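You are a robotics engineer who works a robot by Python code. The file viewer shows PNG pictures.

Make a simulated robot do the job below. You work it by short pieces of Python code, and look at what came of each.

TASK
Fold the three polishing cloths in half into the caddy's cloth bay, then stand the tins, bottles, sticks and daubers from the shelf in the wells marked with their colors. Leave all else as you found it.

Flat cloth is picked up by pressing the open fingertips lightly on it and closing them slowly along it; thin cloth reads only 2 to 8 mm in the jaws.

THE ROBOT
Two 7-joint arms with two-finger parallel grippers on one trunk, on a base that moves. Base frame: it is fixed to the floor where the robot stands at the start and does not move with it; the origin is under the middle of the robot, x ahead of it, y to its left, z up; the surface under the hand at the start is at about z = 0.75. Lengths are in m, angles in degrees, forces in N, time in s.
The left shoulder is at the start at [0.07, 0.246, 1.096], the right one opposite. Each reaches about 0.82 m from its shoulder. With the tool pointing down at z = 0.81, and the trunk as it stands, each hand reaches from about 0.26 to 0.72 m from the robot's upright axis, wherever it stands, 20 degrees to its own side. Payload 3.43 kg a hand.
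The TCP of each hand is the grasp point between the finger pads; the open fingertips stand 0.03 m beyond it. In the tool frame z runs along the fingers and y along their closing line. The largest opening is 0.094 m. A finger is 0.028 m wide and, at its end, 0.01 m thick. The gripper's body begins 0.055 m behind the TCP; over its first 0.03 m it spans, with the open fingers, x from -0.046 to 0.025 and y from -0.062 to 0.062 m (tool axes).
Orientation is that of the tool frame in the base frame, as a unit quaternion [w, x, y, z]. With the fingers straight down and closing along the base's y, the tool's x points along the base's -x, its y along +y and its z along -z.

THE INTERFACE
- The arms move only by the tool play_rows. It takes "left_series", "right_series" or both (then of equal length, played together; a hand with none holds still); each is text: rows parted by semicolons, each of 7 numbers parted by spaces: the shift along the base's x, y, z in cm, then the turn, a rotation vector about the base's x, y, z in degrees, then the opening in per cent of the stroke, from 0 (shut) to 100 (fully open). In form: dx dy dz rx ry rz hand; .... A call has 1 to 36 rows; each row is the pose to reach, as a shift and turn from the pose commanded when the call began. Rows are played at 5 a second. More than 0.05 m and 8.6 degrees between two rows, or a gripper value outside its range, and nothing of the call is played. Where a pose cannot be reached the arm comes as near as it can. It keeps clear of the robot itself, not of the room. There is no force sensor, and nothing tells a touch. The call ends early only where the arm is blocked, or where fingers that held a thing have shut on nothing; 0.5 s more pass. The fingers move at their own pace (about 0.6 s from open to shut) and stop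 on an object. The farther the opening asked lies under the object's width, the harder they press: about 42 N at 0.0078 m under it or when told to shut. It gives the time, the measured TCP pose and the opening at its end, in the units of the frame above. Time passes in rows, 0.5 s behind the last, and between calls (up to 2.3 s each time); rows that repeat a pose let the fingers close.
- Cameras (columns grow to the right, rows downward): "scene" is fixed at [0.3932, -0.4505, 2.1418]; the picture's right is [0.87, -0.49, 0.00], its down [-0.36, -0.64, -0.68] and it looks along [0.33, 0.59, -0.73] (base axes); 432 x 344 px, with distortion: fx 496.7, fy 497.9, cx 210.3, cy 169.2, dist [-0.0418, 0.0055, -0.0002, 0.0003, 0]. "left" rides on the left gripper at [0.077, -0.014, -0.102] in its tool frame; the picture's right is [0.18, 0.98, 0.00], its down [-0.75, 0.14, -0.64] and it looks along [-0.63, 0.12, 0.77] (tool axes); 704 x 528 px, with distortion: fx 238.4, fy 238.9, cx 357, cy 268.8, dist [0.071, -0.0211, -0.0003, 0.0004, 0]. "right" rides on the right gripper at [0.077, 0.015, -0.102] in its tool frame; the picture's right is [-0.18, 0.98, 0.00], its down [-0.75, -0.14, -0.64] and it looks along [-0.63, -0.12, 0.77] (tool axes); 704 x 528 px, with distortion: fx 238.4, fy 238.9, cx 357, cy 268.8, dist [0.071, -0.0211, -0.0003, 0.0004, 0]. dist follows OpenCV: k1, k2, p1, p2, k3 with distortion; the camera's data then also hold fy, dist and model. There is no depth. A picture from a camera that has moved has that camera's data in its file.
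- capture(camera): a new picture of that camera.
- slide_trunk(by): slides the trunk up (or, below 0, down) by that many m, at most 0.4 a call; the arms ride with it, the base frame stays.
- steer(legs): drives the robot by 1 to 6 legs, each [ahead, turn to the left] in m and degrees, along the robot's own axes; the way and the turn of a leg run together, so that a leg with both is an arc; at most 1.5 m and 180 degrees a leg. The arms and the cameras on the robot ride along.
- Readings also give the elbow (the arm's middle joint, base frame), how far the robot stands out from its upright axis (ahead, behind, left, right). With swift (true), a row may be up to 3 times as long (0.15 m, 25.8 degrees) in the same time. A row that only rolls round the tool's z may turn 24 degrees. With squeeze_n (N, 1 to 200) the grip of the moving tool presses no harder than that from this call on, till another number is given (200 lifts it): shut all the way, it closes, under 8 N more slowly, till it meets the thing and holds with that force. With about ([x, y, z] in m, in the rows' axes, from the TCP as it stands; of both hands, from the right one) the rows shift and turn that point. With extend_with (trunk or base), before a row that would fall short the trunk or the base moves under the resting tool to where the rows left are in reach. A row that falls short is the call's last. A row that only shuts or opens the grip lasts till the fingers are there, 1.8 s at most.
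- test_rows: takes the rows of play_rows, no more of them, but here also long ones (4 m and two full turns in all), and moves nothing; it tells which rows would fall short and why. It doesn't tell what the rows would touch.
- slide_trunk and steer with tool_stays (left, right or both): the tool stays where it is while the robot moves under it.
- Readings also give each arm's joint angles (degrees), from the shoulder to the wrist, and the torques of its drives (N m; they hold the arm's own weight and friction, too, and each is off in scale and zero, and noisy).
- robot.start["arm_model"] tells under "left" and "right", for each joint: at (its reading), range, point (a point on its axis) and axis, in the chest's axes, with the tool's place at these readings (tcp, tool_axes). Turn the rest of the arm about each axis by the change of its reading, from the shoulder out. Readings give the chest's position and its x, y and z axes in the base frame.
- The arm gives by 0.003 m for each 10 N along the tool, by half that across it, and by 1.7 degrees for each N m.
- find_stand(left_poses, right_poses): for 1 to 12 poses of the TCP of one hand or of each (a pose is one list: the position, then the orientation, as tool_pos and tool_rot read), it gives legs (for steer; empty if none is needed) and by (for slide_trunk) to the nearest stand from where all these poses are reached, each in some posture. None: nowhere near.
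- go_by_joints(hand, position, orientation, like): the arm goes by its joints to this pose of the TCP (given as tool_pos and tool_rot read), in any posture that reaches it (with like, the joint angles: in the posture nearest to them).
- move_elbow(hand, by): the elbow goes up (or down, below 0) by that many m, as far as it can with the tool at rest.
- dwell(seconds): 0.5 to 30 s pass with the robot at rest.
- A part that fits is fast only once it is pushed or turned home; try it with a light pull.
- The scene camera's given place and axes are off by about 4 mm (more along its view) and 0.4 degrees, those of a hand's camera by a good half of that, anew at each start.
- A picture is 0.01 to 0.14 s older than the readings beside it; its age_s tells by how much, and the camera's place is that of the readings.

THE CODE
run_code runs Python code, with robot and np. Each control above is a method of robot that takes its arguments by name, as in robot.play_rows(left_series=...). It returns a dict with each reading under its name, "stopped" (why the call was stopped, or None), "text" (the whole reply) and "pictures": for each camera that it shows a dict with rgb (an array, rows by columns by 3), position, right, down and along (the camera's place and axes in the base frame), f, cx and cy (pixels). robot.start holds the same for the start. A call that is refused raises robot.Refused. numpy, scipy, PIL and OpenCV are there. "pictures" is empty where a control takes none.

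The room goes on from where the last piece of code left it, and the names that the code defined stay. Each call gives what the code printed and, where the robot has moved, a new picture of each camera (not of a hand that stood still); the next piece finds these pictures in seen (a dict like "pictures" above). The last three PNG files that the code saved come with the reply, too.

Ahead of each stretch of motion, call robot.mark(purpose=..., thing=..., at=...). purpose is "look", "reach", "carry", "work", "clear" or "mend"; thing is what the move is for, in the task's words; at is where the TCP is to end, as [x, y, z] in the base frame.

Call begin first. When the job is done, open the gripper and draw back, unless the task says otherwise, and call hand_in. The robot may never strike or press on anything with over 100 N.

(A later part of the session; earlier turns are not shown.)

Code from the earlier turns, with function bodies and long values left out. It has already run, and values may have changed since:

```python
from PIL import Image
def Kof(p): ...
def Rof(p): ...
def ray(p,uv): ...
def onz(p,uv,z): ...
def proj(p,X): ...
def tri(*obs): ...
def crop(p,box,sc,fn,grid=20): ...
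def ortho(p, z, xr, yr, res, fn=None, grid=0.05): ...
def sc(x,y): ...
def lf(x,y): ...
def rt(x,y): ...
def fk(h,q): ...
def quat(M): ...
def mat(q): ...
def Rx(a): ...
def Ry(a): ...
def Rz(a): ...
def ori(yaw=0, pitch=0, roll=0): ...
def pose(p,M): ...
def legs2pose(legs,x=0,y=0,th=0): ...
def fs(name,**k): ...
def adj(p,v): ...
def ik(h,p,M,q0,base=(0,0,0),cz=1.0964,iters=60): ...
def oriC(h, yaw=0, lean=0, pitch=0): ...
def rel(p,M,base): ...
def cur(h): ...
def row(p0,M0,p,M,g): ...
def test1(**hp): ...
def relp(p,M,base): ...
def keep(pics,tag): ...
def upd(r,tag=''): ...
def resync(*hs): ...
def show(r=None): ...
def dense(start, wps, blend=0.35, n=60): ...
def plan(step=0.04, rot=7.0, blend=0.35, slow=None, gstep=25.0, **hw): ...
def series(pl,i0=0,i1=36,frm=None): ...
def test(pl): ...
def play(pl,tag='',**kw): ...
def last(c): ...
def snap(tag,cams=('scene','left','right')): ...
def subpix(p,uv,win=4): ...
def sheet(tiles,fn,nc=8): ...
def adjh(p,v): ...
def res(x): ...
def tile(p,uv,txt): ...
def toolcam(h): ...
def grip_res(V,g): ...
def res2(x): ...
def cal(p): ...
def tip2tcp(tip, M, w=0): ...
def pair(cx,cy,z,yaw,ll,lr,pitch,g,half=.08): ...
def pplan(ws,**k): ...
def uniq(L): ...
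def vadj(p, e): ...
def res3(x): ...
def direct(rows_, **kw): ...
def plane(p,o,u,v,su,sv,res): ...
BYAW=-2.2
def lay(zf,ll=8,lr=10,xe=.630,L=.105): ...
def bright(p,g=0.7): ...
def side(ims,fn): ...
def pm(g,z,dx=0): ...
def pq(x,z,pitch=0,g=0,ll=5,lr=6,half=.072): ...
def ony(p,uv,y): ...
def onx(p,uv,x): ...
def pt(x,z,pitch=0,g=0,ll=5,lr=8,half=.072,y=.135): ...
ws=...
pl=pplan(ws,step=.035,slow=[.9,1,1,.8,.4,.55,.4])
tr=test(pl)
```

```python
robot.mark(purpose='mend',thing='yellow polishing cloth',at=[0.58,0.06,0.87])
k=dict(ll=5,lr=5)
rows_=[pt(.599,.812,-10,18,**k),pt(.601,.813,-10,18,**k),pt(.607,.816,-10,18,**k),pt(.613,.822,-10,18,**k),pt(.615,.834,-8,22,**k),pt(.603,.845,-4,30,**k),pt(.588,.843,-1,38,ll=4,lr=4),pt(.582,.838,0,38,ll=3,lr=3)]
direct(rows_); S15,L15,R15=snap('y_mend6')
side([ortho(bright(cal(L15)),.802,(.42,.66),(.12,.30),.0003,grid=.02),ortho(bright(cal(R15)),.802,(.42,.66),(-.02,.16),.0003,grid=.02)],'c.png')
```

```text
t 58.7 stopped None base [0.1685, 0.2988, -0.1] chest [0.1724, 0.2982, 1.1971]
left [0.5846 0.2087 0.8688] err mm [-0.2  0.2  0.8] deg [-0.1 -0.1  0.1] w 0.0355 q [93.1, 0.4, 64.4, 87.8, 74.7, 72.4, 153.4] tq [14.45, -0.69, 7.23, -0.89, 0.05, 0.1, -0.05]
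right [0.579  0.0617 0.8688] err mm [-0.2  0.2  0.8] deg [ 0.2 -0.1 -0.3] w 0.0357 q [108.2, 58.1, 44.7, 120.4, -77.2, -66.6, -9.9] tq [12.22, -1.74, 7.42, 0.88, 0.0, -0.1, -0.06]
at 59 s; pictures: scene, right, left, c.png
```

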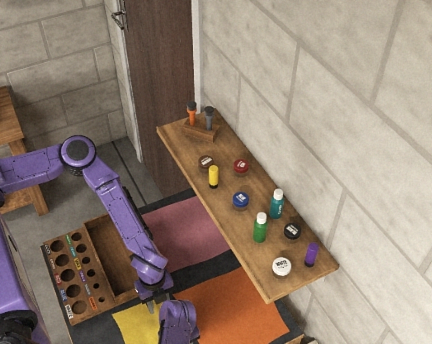

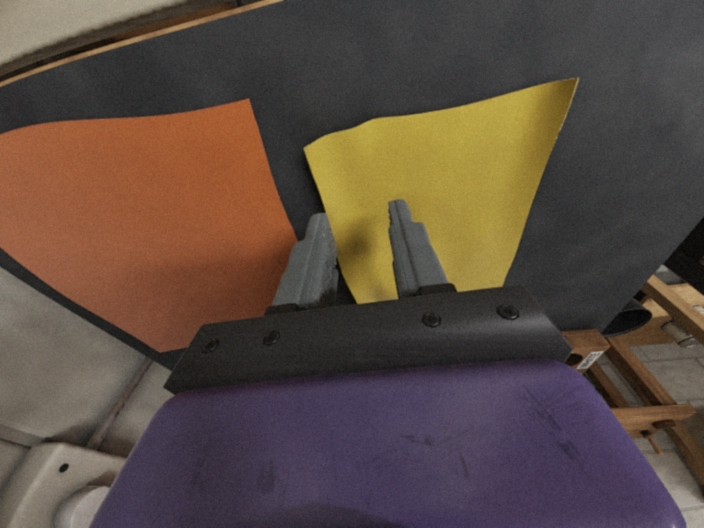

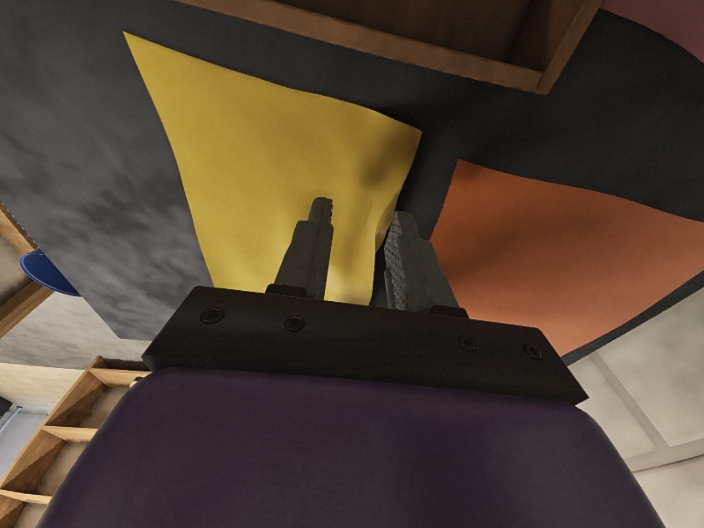

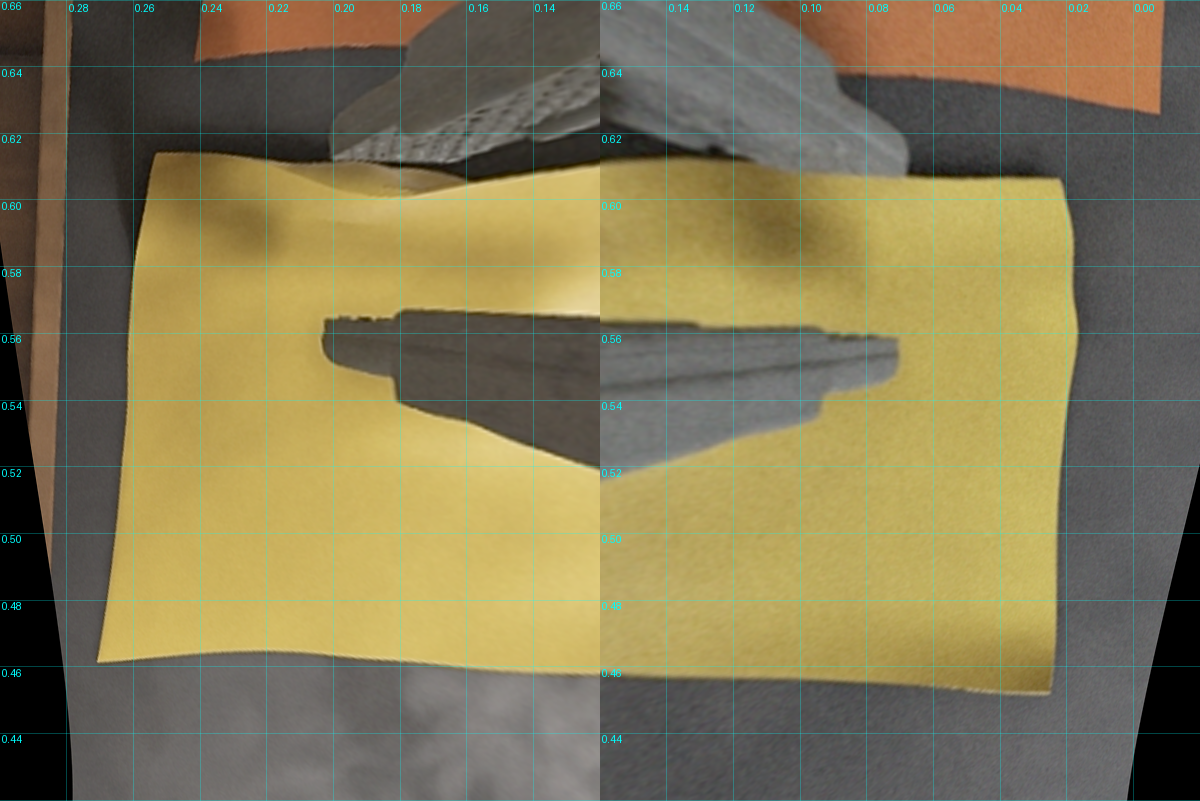

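```python
robot.mark(purpose='mend',thing='yellow polishing cloth',at=[0.578,0.053,0.831])
def pz(z,g): return pair(.5828,.138,z,-3.5,2,2,0,g,half=.084)
direct([pz(.826,38),pz(.812,38),pz(.805,38),pz(.801,38),pz(.801,38)]+[pz(.801,g) for g in(32,26,20,14,7,0,0)])
S16,L16,R16=snap('y_mend7')
side([Image.fromarray(bright(p,.7)['rgb']).crop((260,90,460,290)).resize((700,700),Image.BICUBIC) for p in(L16,R16)],'a.png')
side([ortho(bright(cal(L16)),.802,(.42,.66),(.12,.30),.0003,grid=.02),ortho(bright(cal(R16)),.802,(.42,.66),(-.02,.16),.0003,grid=.02)],'c.png')
```

```text
t 62.6 stopped None base [0.1685, 0.2988, -0.1] chest [0.172, 0.2983, 1.1971]
left [0.5878 0.2228 0.8323] err mm [-0.2 -0.1  1.3] deg [ 0.2 -0.1  0.2] w 0.0021 q [89.6, 0.3, 61.4, 85.4, 73.1, 70.2, 151.9] tq [12.98, -1.05, 6.53, -0.4, -0.02, -0.09, -0.08]
right [0.5768 0.053  0.8322] err mm [-0.8 -0.1  1.2] deg [ 0.1 -0.3  0. ] w 0.0 q [102.9, 56.4, 44.0, 117.3, -82.8, -62.8, -9.0] tq [12.19, -0.64, 7.28, 0.81, -0.06, -0.07, -0.03]
at 63 s; pictures: scene, right, left, a.png, c.png
```

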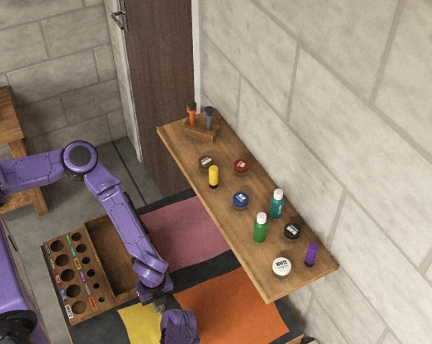

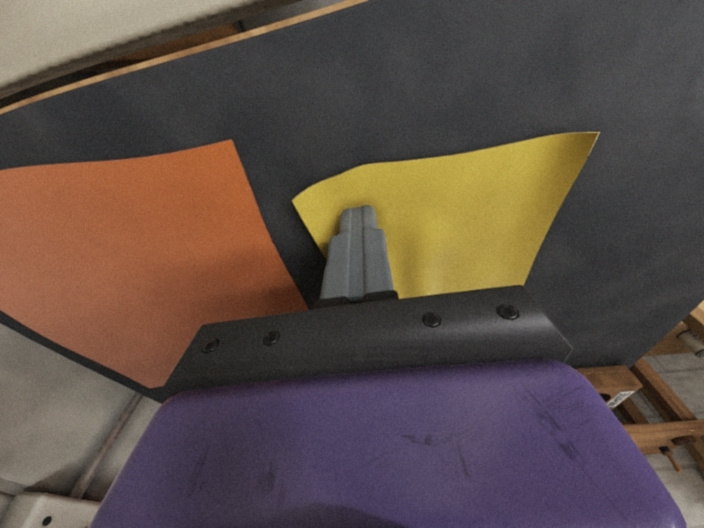

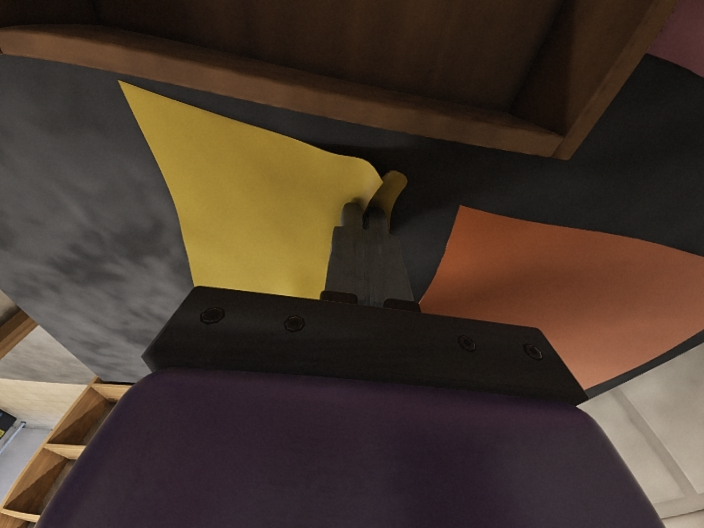

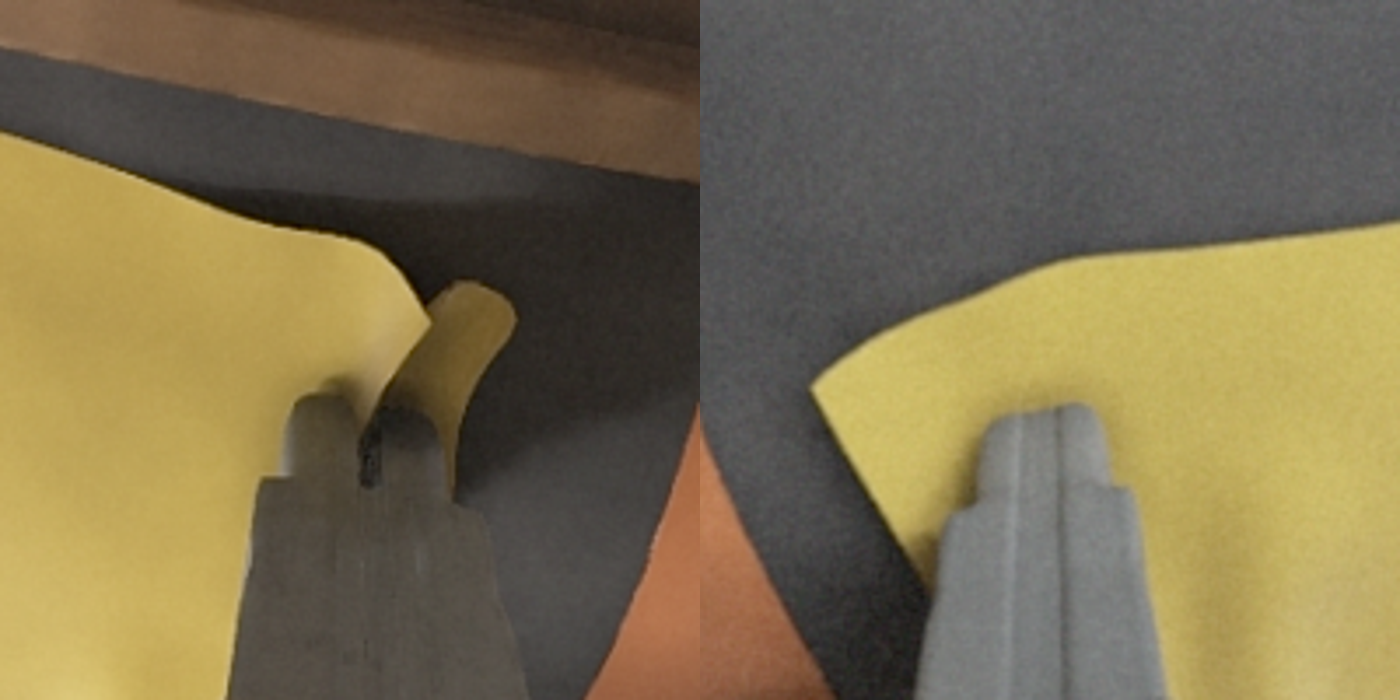

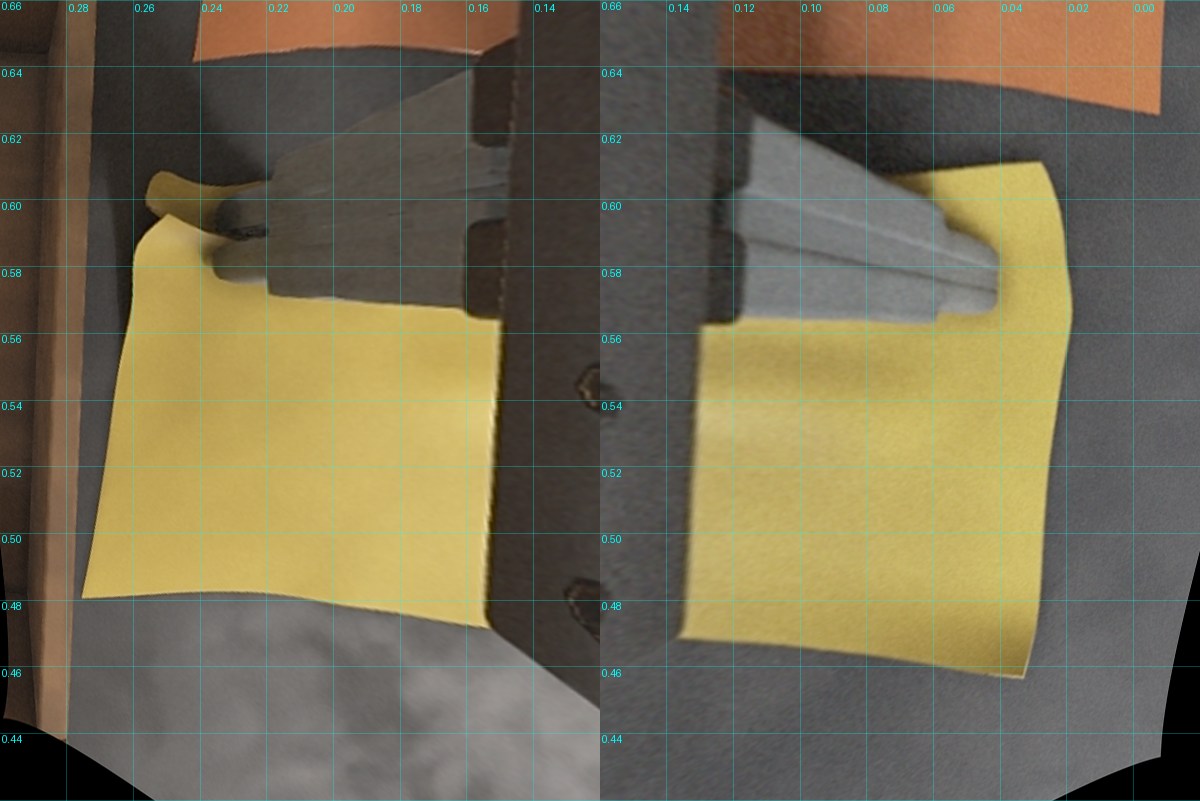

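```python
robot.mark(purpose='mend',thing='yellow polishing cloth',at=[0.584,0.056,0.83])
Mr=oriC('right',-3.5,2,0)
def rz_(x,z,g): return {'right':(tip2tcp([x,.058,z],Mr),Mr,g)}
direct([rz_(.578,.808,0),rz_(.582,.812,38),rz_(.584,.812,38),rz_(.584,.805,38),rz_(.584,.7985,38),rz_(.584,.7985,38)]+[rz_(.584,.7985,g) for g in(32,26,20,14,7,0,0)])
S17,L17,R17=snap('y_mend8')
side([ortho(bright(cal(L17)),.802,(.42,.66),(.12,.30),.0003,grid=.02),ortho(bright(cal(R17)),.802,(.42,.66),(-.02,.16),.0003,grid=.02)],'c.png')
```

```text
t 66.2 stopped None base [0.1685, 0.2988, -0.1] chest [0.1717, 0.2985, 1.1971]
left [0.5877 0.2228 0.8323] err mm [-0.3 -0.1  1.3] deg [ 0.2 -0.1  0.2] w 0.0021 q [89.6, 0.3, 61.4, 85.3, 73.0, 70.2, 151.9] tq [13.21, -0.74, 6.49, -0.07, 0.06, 0.05, -0.08]
right [0.5843 0.0573 0.8314] err mm [0.4 0.3 2.9] deg [-0.2 -0.1 -0.2] w 0.0019 q [102.8, 54.3, 44.1, 115.5, -81.6, -62.2, -9.1] tq [10.95, -1.44, 5.62, 1.24, 0.17, 0.05, 0.01]
at 66 s; pictures: scene, right, c.png
```

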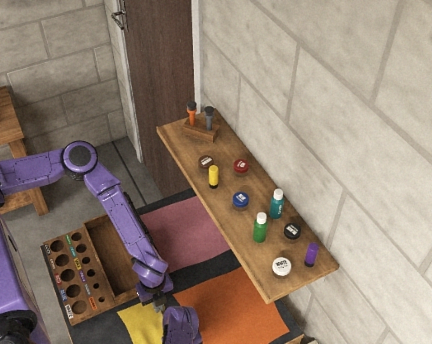

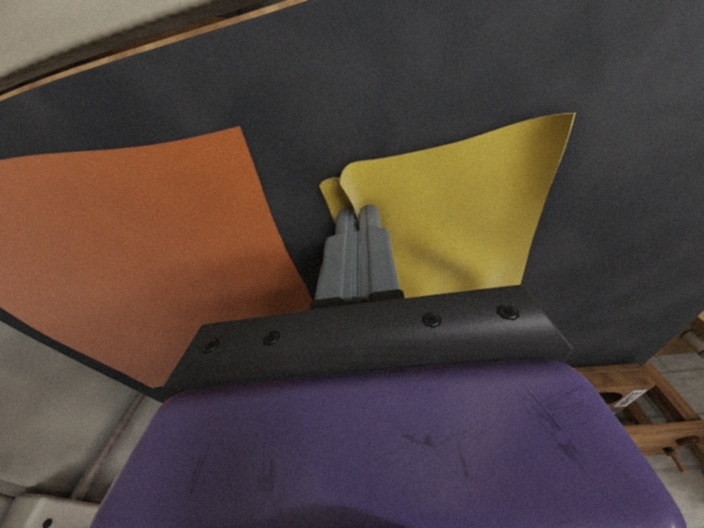

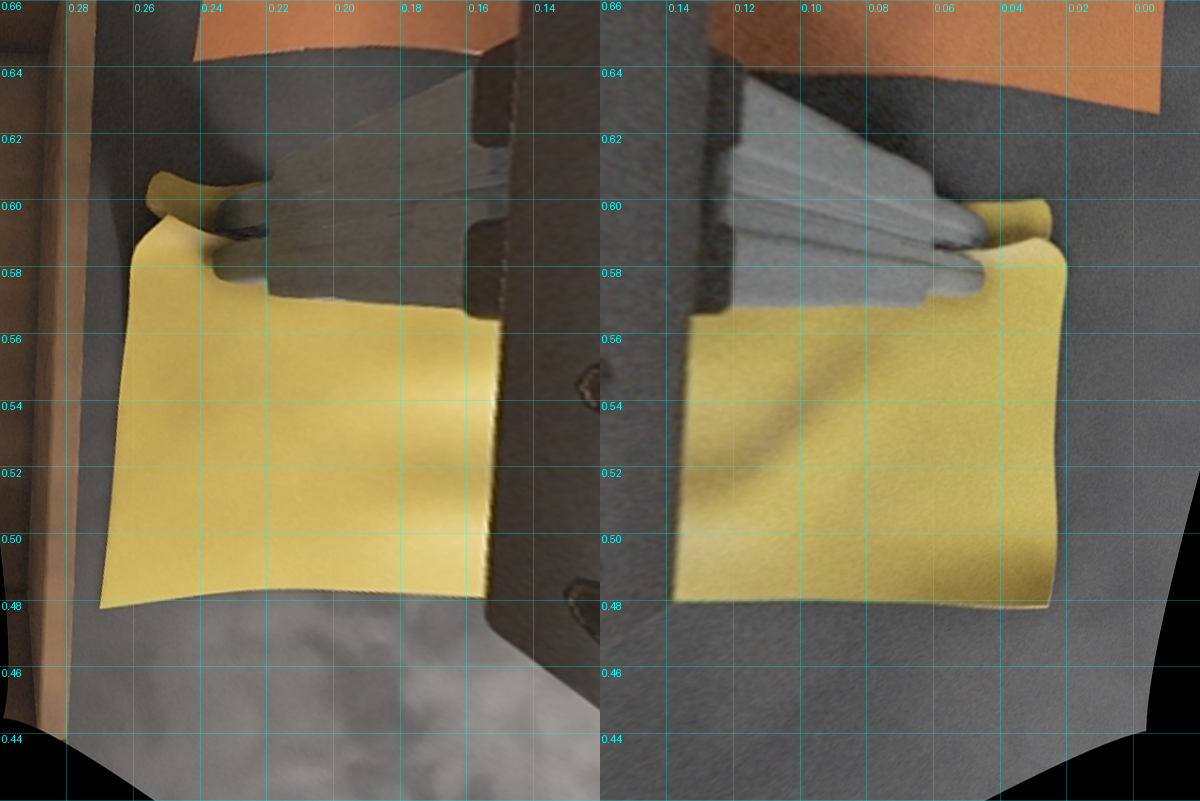

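```python
H=.082
ws=[pair(.586,.14,.88,-1.5,3,3,2,0,half=H),pair(.61,.16,.965,-1.8,5,5,8,0,half=H),pair(.665,.33,.985,BYAW,5,6,14,0,half=H),pq(.688,.968,15,half=H)]
pl=pplan(ws,step=.035,slow=[.7,.9,1,.8]); tr=test(pl); print(tr)
if 'every' in tr[1]:
    robot.mark(purpose='carry',thing='yellow polishing cloth',at=[float(v) for v in pl['right'][-1][0]])
    play(pl); S18,L18,R18=snap('y_hang2')
    side([Image.fromarray(bright(p,.7)['rgb']).crop((260,40,460,270)).resize((700,805),Image.BICUBIC) for p in(L18,R18)],'a.png')
    crop(S18,(120,200,200,280),10,'c.png',10)
```

```text
(17, 'every row is in reach')
t 70.4 stopped None base [0.1685, 0.2988, -0.1] chest [0.1724, 0.2987, 1.1962]
left [0.6834 0.5157 0.9973] err mm [-0.1  0.4  0.4] deg [ 0.1 -0.1  0. ] w 0.0021 q [118.2, 55.7, 55.0, 113.7, 71.1, 71.3, 122.9] tq [11.95, -2.46, 8.29, -0.83, -0.34, -0.27, -0.03]
right [0.6767 0.346  0.9978] err mm [-0.3  0.3  1. ] deg [ 0.   0.3 -0.2] w 0.0019 q [112.1, 9.1, 64.1, 92.7, -63.0, -70.3, 11.7] tq [16.98, 2.3, 8.29, -2.94, -0.3, -0.03, -0.07]
at 71 s; pictures: scene, right, left, a.png, c.png
```

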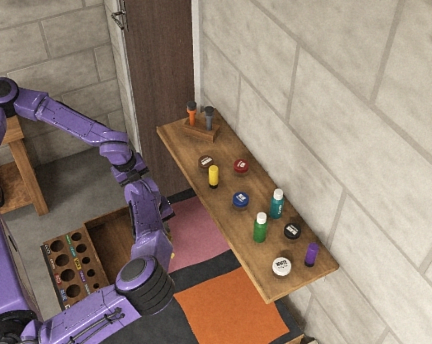

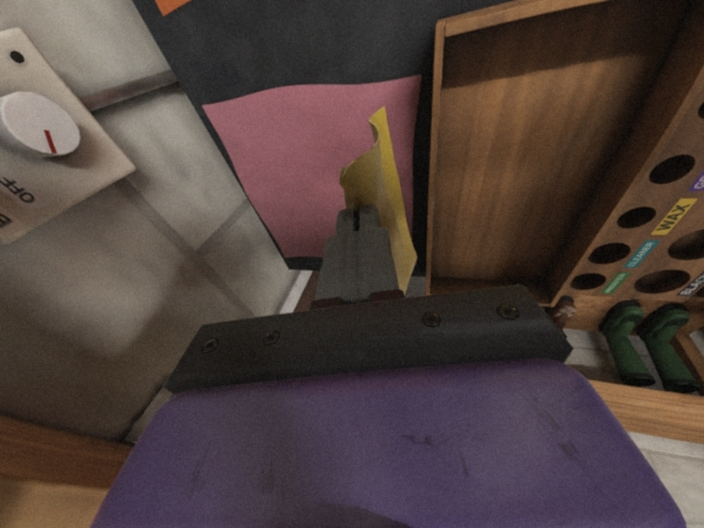

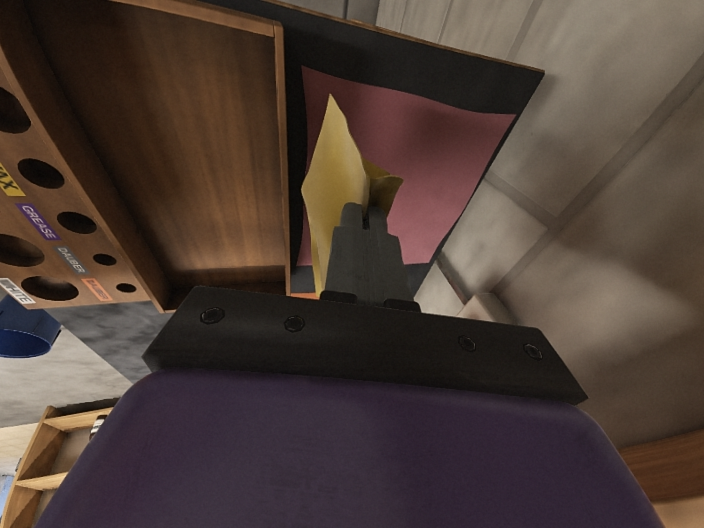

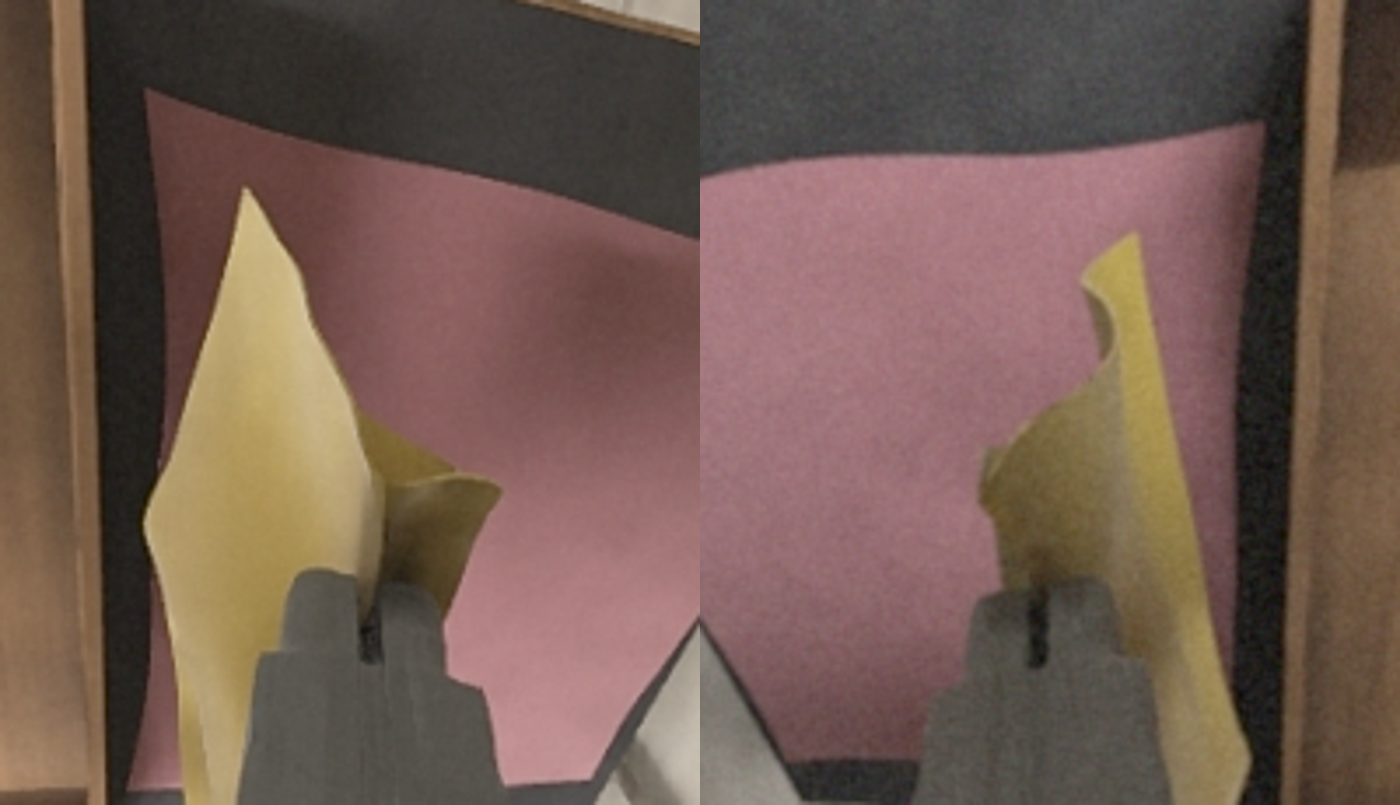

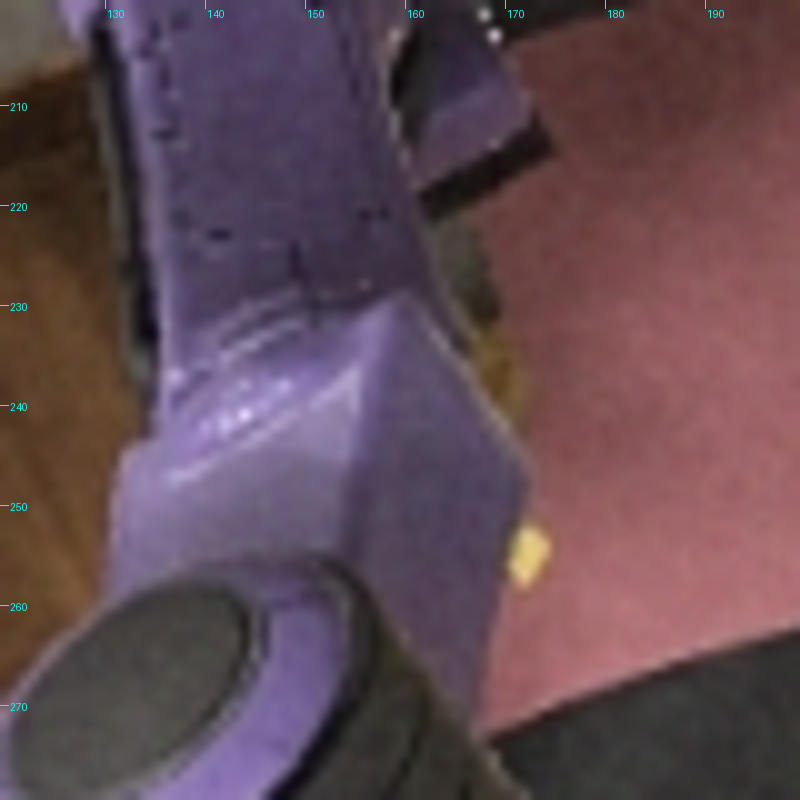

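```python
def sweep(zf,half,ll=5,lr=6,xe=.530):
    k=dict(half=half,ll=ll,lr=lr)
    return [pq(.682,.932,15,**k),pq(.615,.895,15,**k),pq(.562,.853,13,**k),pq(xe+.008,zf+.024,11,**k),pq(xe,zf+.012,10,**k)]
pl=pplan(sweep(.808,H),step=.02,slow=[1,1,.9,.6,.4]); tr=test(pl); print(tr)
if 'every' in tr[1]:
    robot.mark(purpose='carry',thing='yellow polishing cloth',at=[float(v) for v in pl['right'][-1][0]])
    play(pl); S19,L19,R19=snap('y_laid2')
    crop(bright(R19,.55),(140,100,450,330),4,'a.png',20)
    crop(bright(L19,.55),(290,100,600,330),4,'b.png',20)
    side([ortho(bright(cal(L19)),.81,(.47,.67),(.43,.60),.0003,grid=.02),ortho(bright(cal(R19)),.81,(.47,.67),(.27,.44),.0003,grid=.02)],'c.png')
```

```text
(16, 'every row is in reach')
t 74.2 stopped None base [0.1685, 0.2988, -0.1] chest [0.172, 0.2985, 1.1963]
left [0.5275 0.5221 0.8507] err mm [-0.6  0.9  1.3] deg [ 0.1 -0.3 -0.1] w 0.0021 q [105.3, 66.7, 40.2, 134.7, 41.1, 61.9, 147.2] tq [7.66, -1.75, 5.49, 2.96, -0.19, -0.12, 0.05]
right [0.5212 0.3521 0.8505] err mm [-0.4  0.5  1.1] deg [-0.  -0.  -0.2] w 0.0019 q [103.9, -0.2, 52.7, 110.4, -88.5, -57.0, 42.2] tq [12.37, 1.74, 7.24, -0.94, -0.28, -0.13, -0.05]
at 74 s; pictures: scene, right, left, a.png, b.png, c.png
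```

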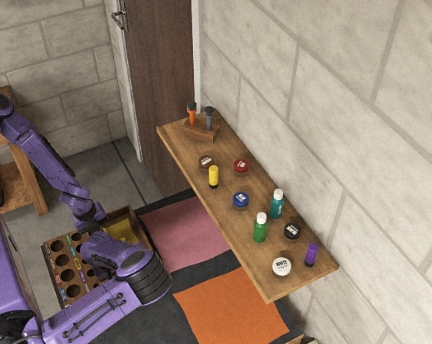

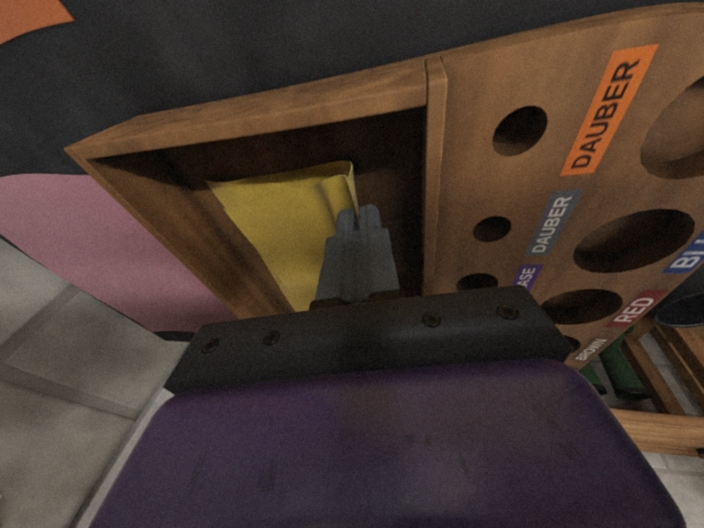

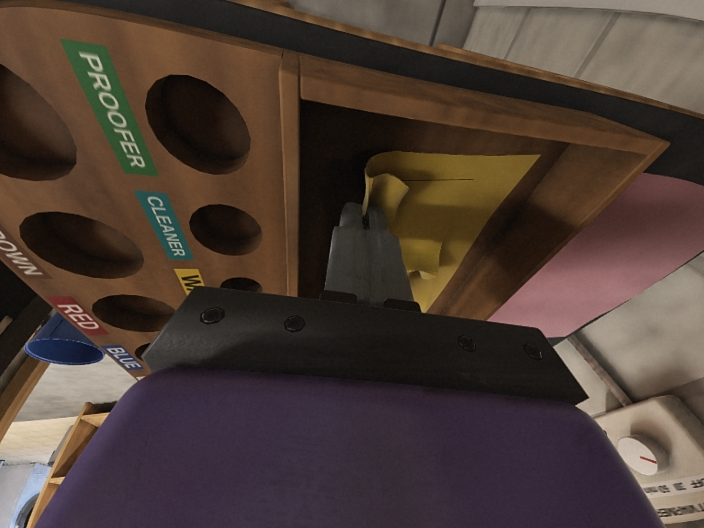

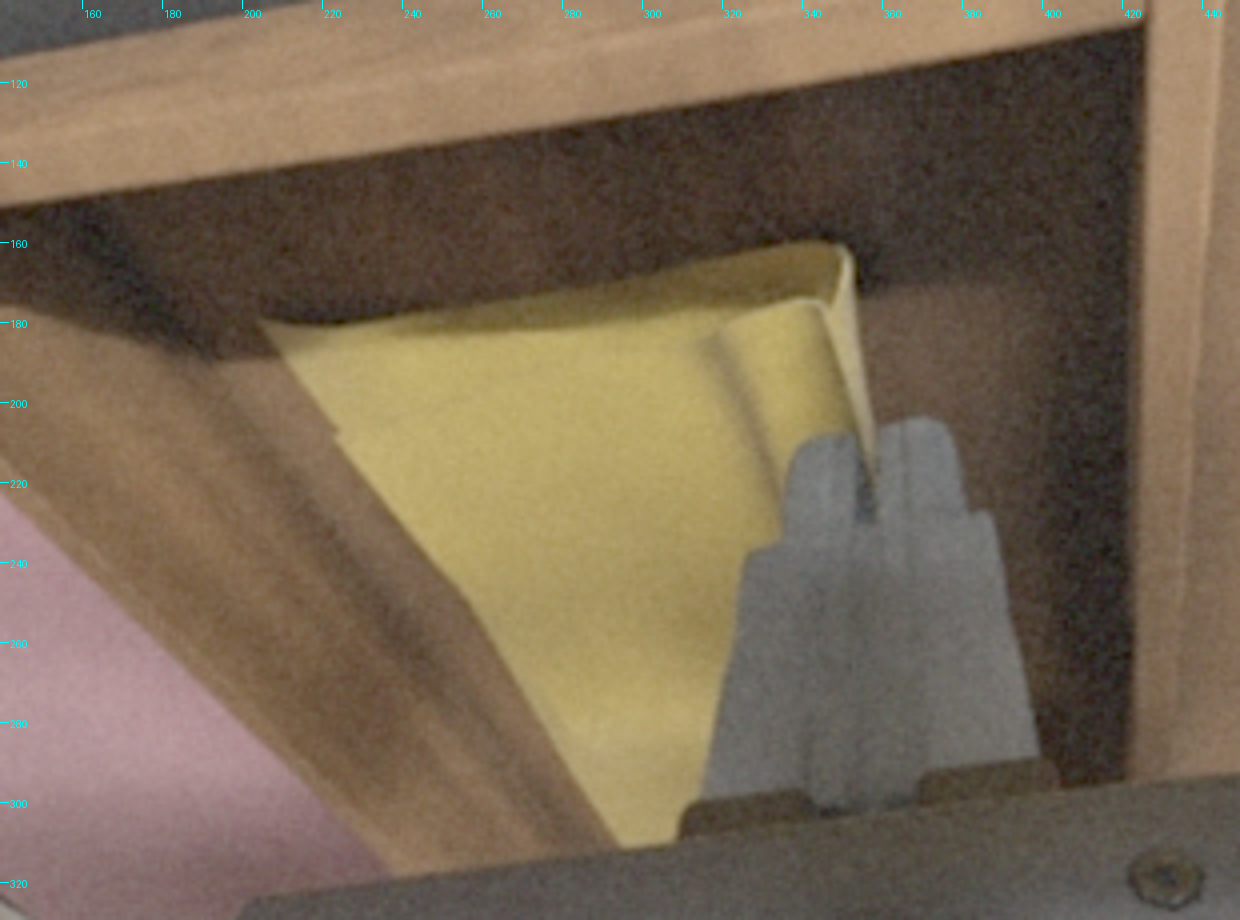

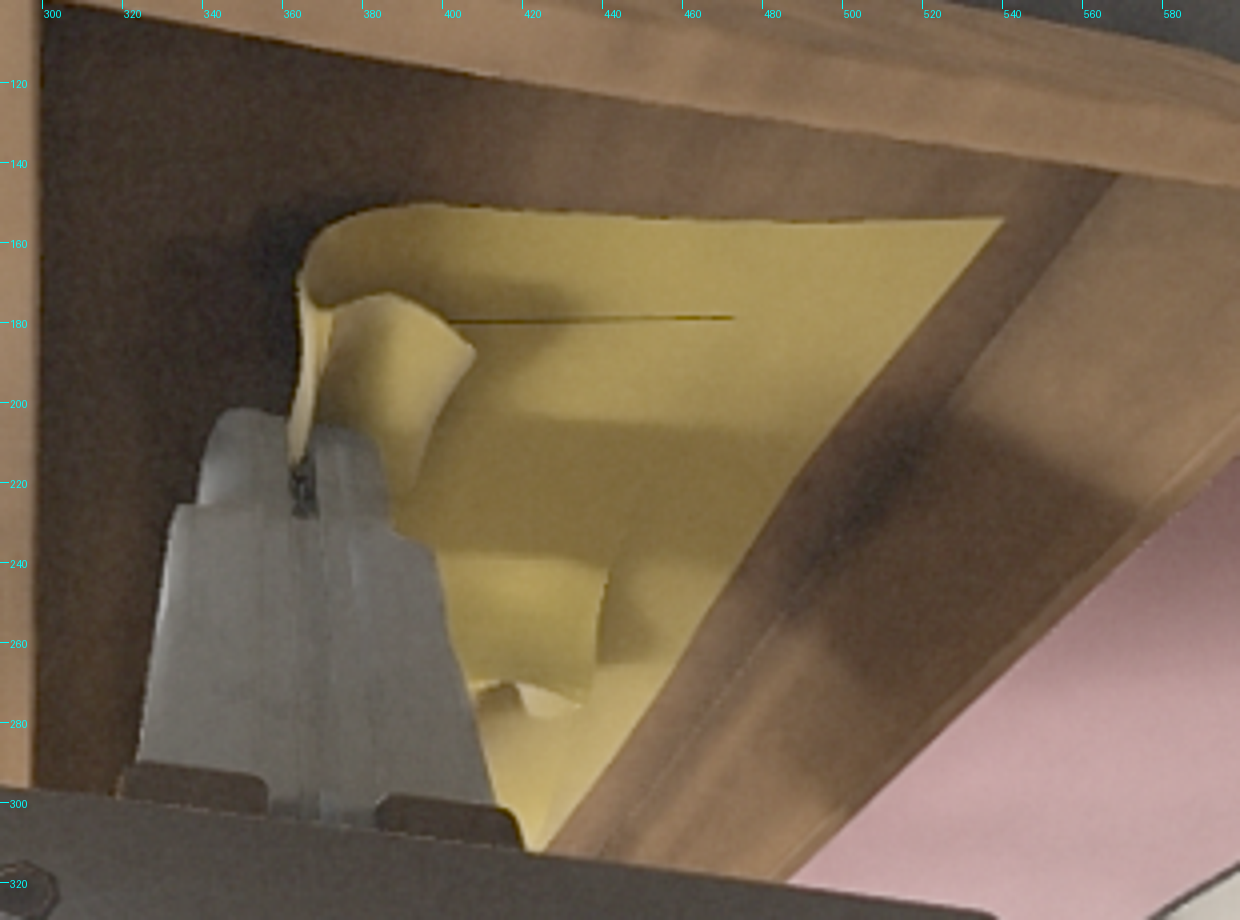

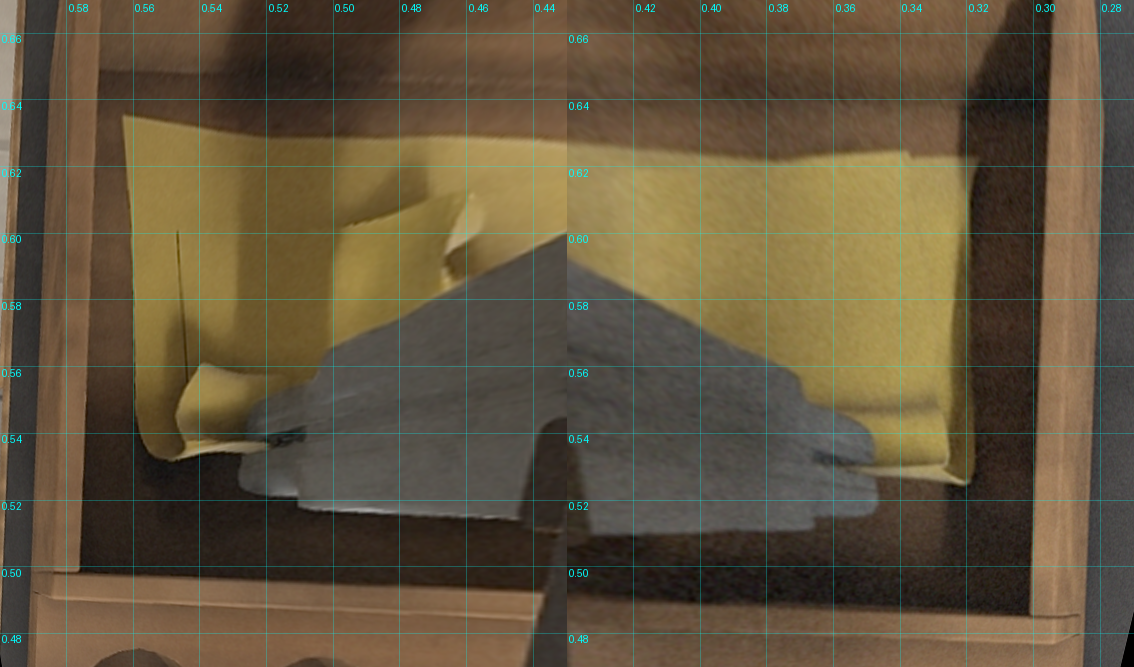

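```python
def release(zf,half,xe=.530,ll=5,lr=6):
    k=dict(half=half,ll=ll,lr=lr)
    return [pq(xe-.003,zf+.012,10,16,**k),pq(xe-.004,zf+.013,10,16,**k),pq(xe-.009,zf+.018,10,16,**k),pq(xe-.014,zf+.026,10,16,**k),pq(xe-.015,zf+.04,9,16,**k),pq(xe-.003,zf+.058,6,22,**k)]
robot.mark(purpose='clear',thing='yellow polishing cloth',at=[0.57,0.52,0.93])
direct(release(.808,H)+[pq(.548,.885,3,35,half=H),pq(.565,.898,1,48,half=H),pq(.572,.902,0,55,half=H)])
S20,L20,R20=snap('y_rel2')
side([ortho(bright(cal(L20)),.81,(.47,.67),(.27,.60),.0005,grid=.02),ortho(bright(cal(R20)),.81,(.47,.67),(.27,.60),.0005,grid=.02)],'c.png')
crop(bright(L20,.6),(260,40,500,310),4,'b.png',20)
crop(bright(R20,.6),(240,90,480,310),4,'a.png',20)
```

```text
t 76.5 stopped None base [0.1685, 0.2988, -0.1] chest [0.1724, 0.2984, 1.1962]
left [0.575  0.5194 0.9329] err mm [-0.2 -0.   1. ] deg [-0.1  0.1  0. ] w 0.0521 q [115.8, 61.7, 48.5, 125.4, 71.4, 75.4, 124.9] tq [10.5, -3.74, 7.17, 0.17, 0.15, 0.05, -0.12]
right [0.5684 0.3498 0.9324] err mm [-0.3 -0.   0.6] deg [ 0.3 -0.1  0. ] w 0.0519 q [106.8, 9.5, 62.7, 103.5, -59.7, -66.7, 17.5] tq [14.38, 2.17, 8.54, -1.81, 0.01, -0.01, -0.14]
at 76 s; pictures: scene, right, left, c.png, b.png, a.png
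```

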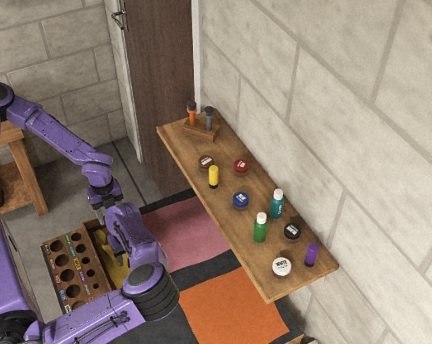

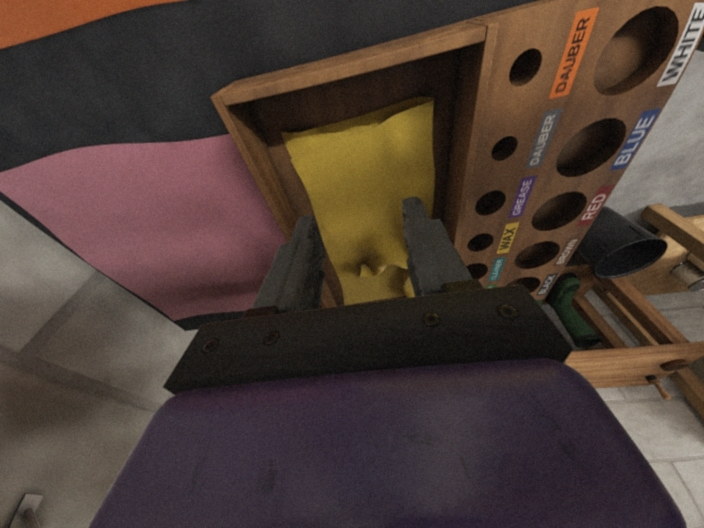

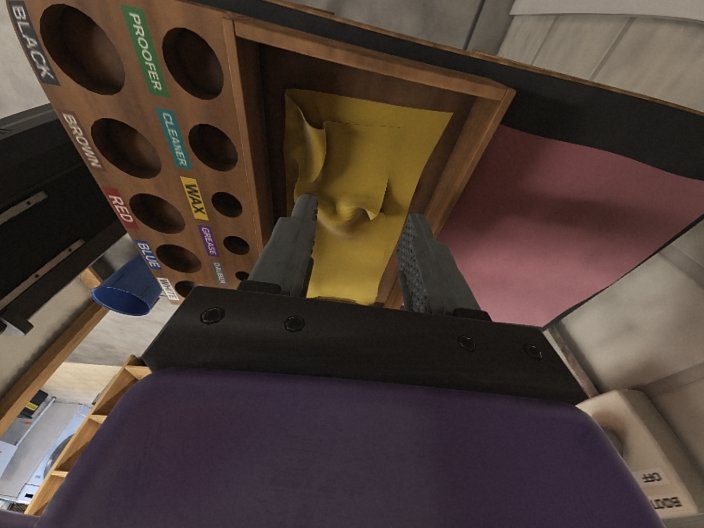

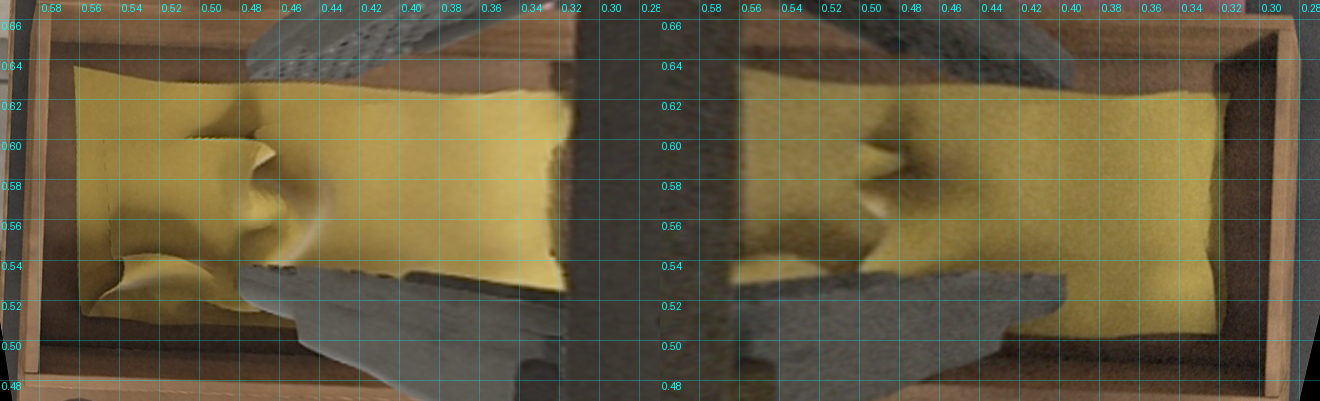

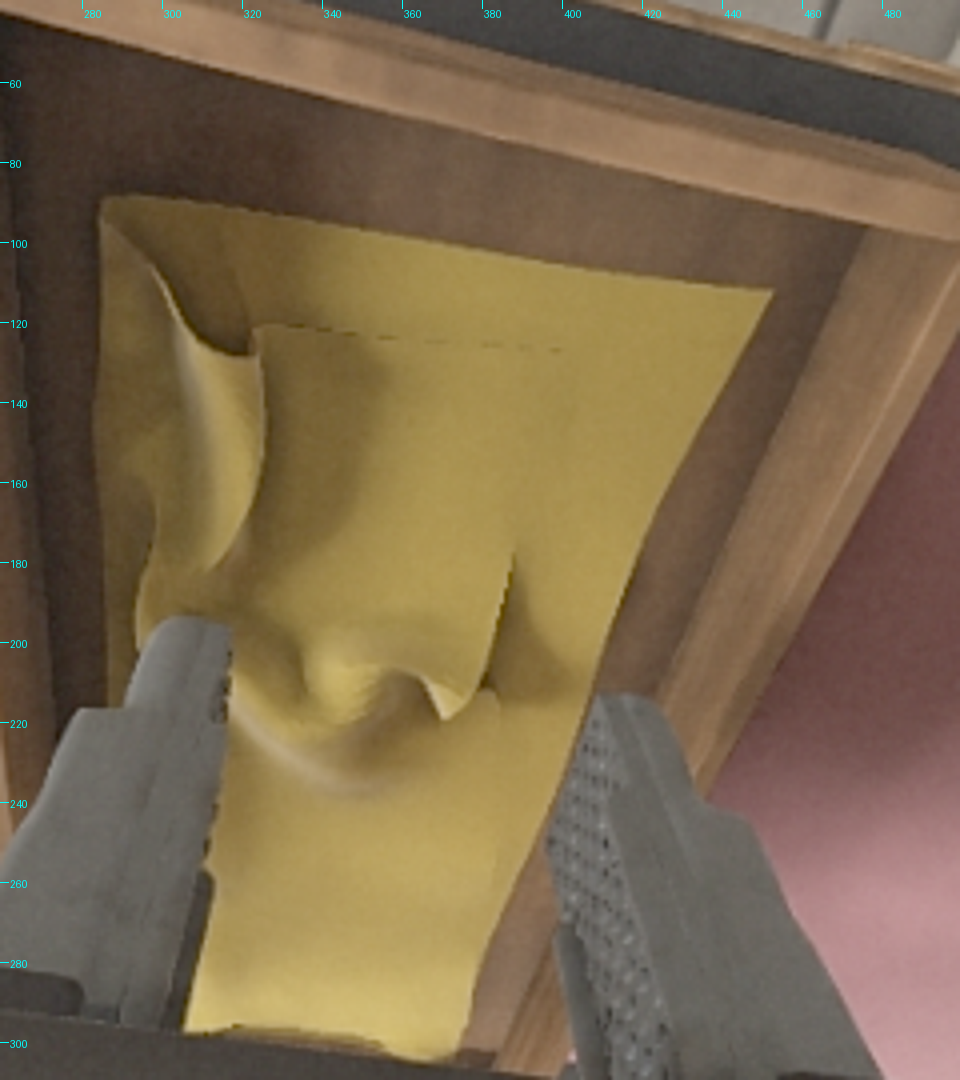

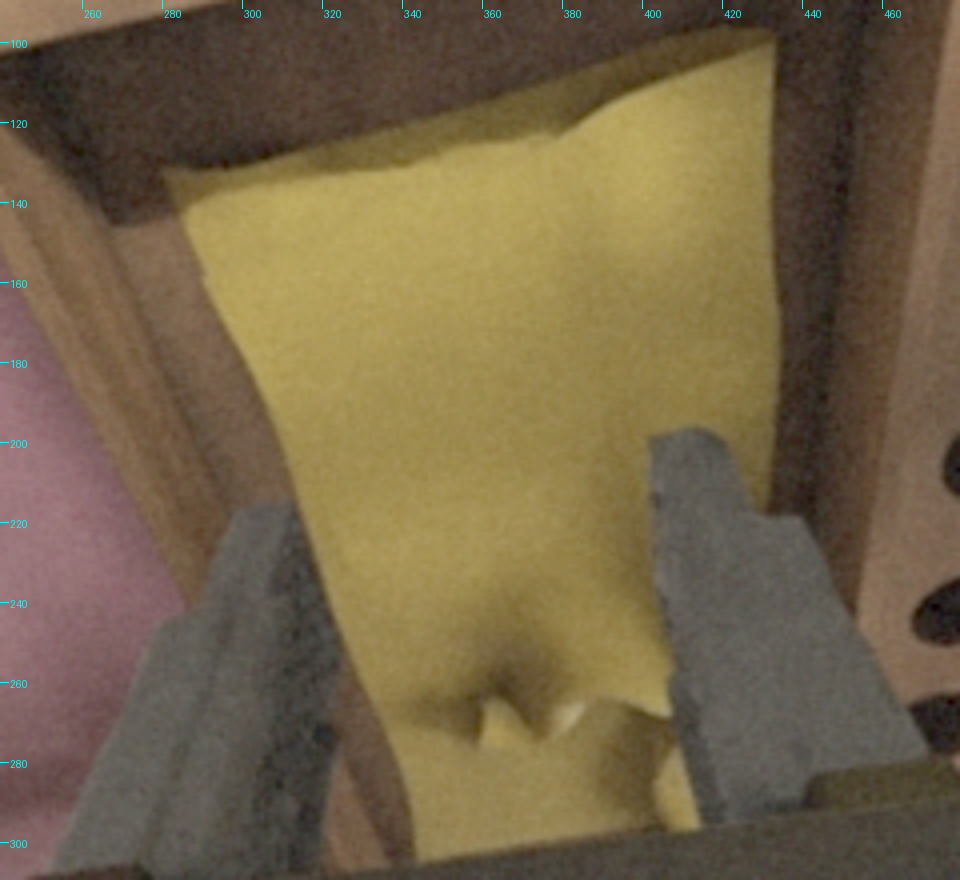

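```python
Ml=oriC('left',BYAW,1,0); Mr=oriC('right',BYAW,2,0)
def two(l,r,g=0): return {'left':(tip2tcp(l,Ml),Ml,g),'right':(tip2tcp(r,Mr),Mr,g)}
l0=np.array([.586,.530,.809]); l1=np.array([.621,.549,.809]); r0=np.array([.607,.354,.8085]); r1=np.array([.607,.336,.8085]); up=np.array([0,0,1.])
pl=pplan([two(l0+.035*up,r0+.035*up),two(l0+.006*up,r0+.006*up)],step=.03,slow=[1,.5])
rows_=[two(l0+.002*up,r0+.002*up),two(l0,r0),two(l0,r0)]+[two(l0+(l1-l0)*f,r0+(r1-r0)*f) for f in np.linspace(0,1,8)[1:]]+[two(l1,r1)]
for h in pl: pl[h]+=[w[h] for w in rows_]
tr=test(pl); print(tr)
if 'every' in tr[1]:
    robot.mark(purpose='mend',thing='yellow polishing cloth',at=[0.621,0.549,0.839])
    play(pl); S21,L21,R21=snap('y_smooth')
    side([ortho(bright(cal(L21)),.81,(.47,.67),(.43,.60),.0003,grid=.02),ortho(bright(cal(R21)),.81,(.47,.67),(.27,.44),.0003,grid=.02)],'c.png')
```

```text
(17, 'every row is in reach')
t 80.1 stopped None base [0.1685, 0.2988, -0.1] chest [0.1717, 0.2983, 1.1965]
left [0.6204 0.5495 0.841 ] err mm [-0.6 -0.   2. ] deg [-0.1 -0.1 -0.1] w 0.0 q [102.4, 52.7, 46.9, 108.9, 69.5, 64.9, 124.2] tq [11.12, -2.15, 6.25, -0.45, -0.14, -0.09, -0.09]
right [0.6064 0.3359 0.8405] err mm [-0.6  0.9  2. ] deg [ 0.2 -0.2  0. ] w 0.0 q [95.5, 4.4, 56.6, 89.3, -65.4, -64.5, 10.7] tq [15.59, 1.89, 6.67, -1.16, -0.05, -0.28, -0.08]
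at 80 s; pictures: scene, right, left, c.png
```

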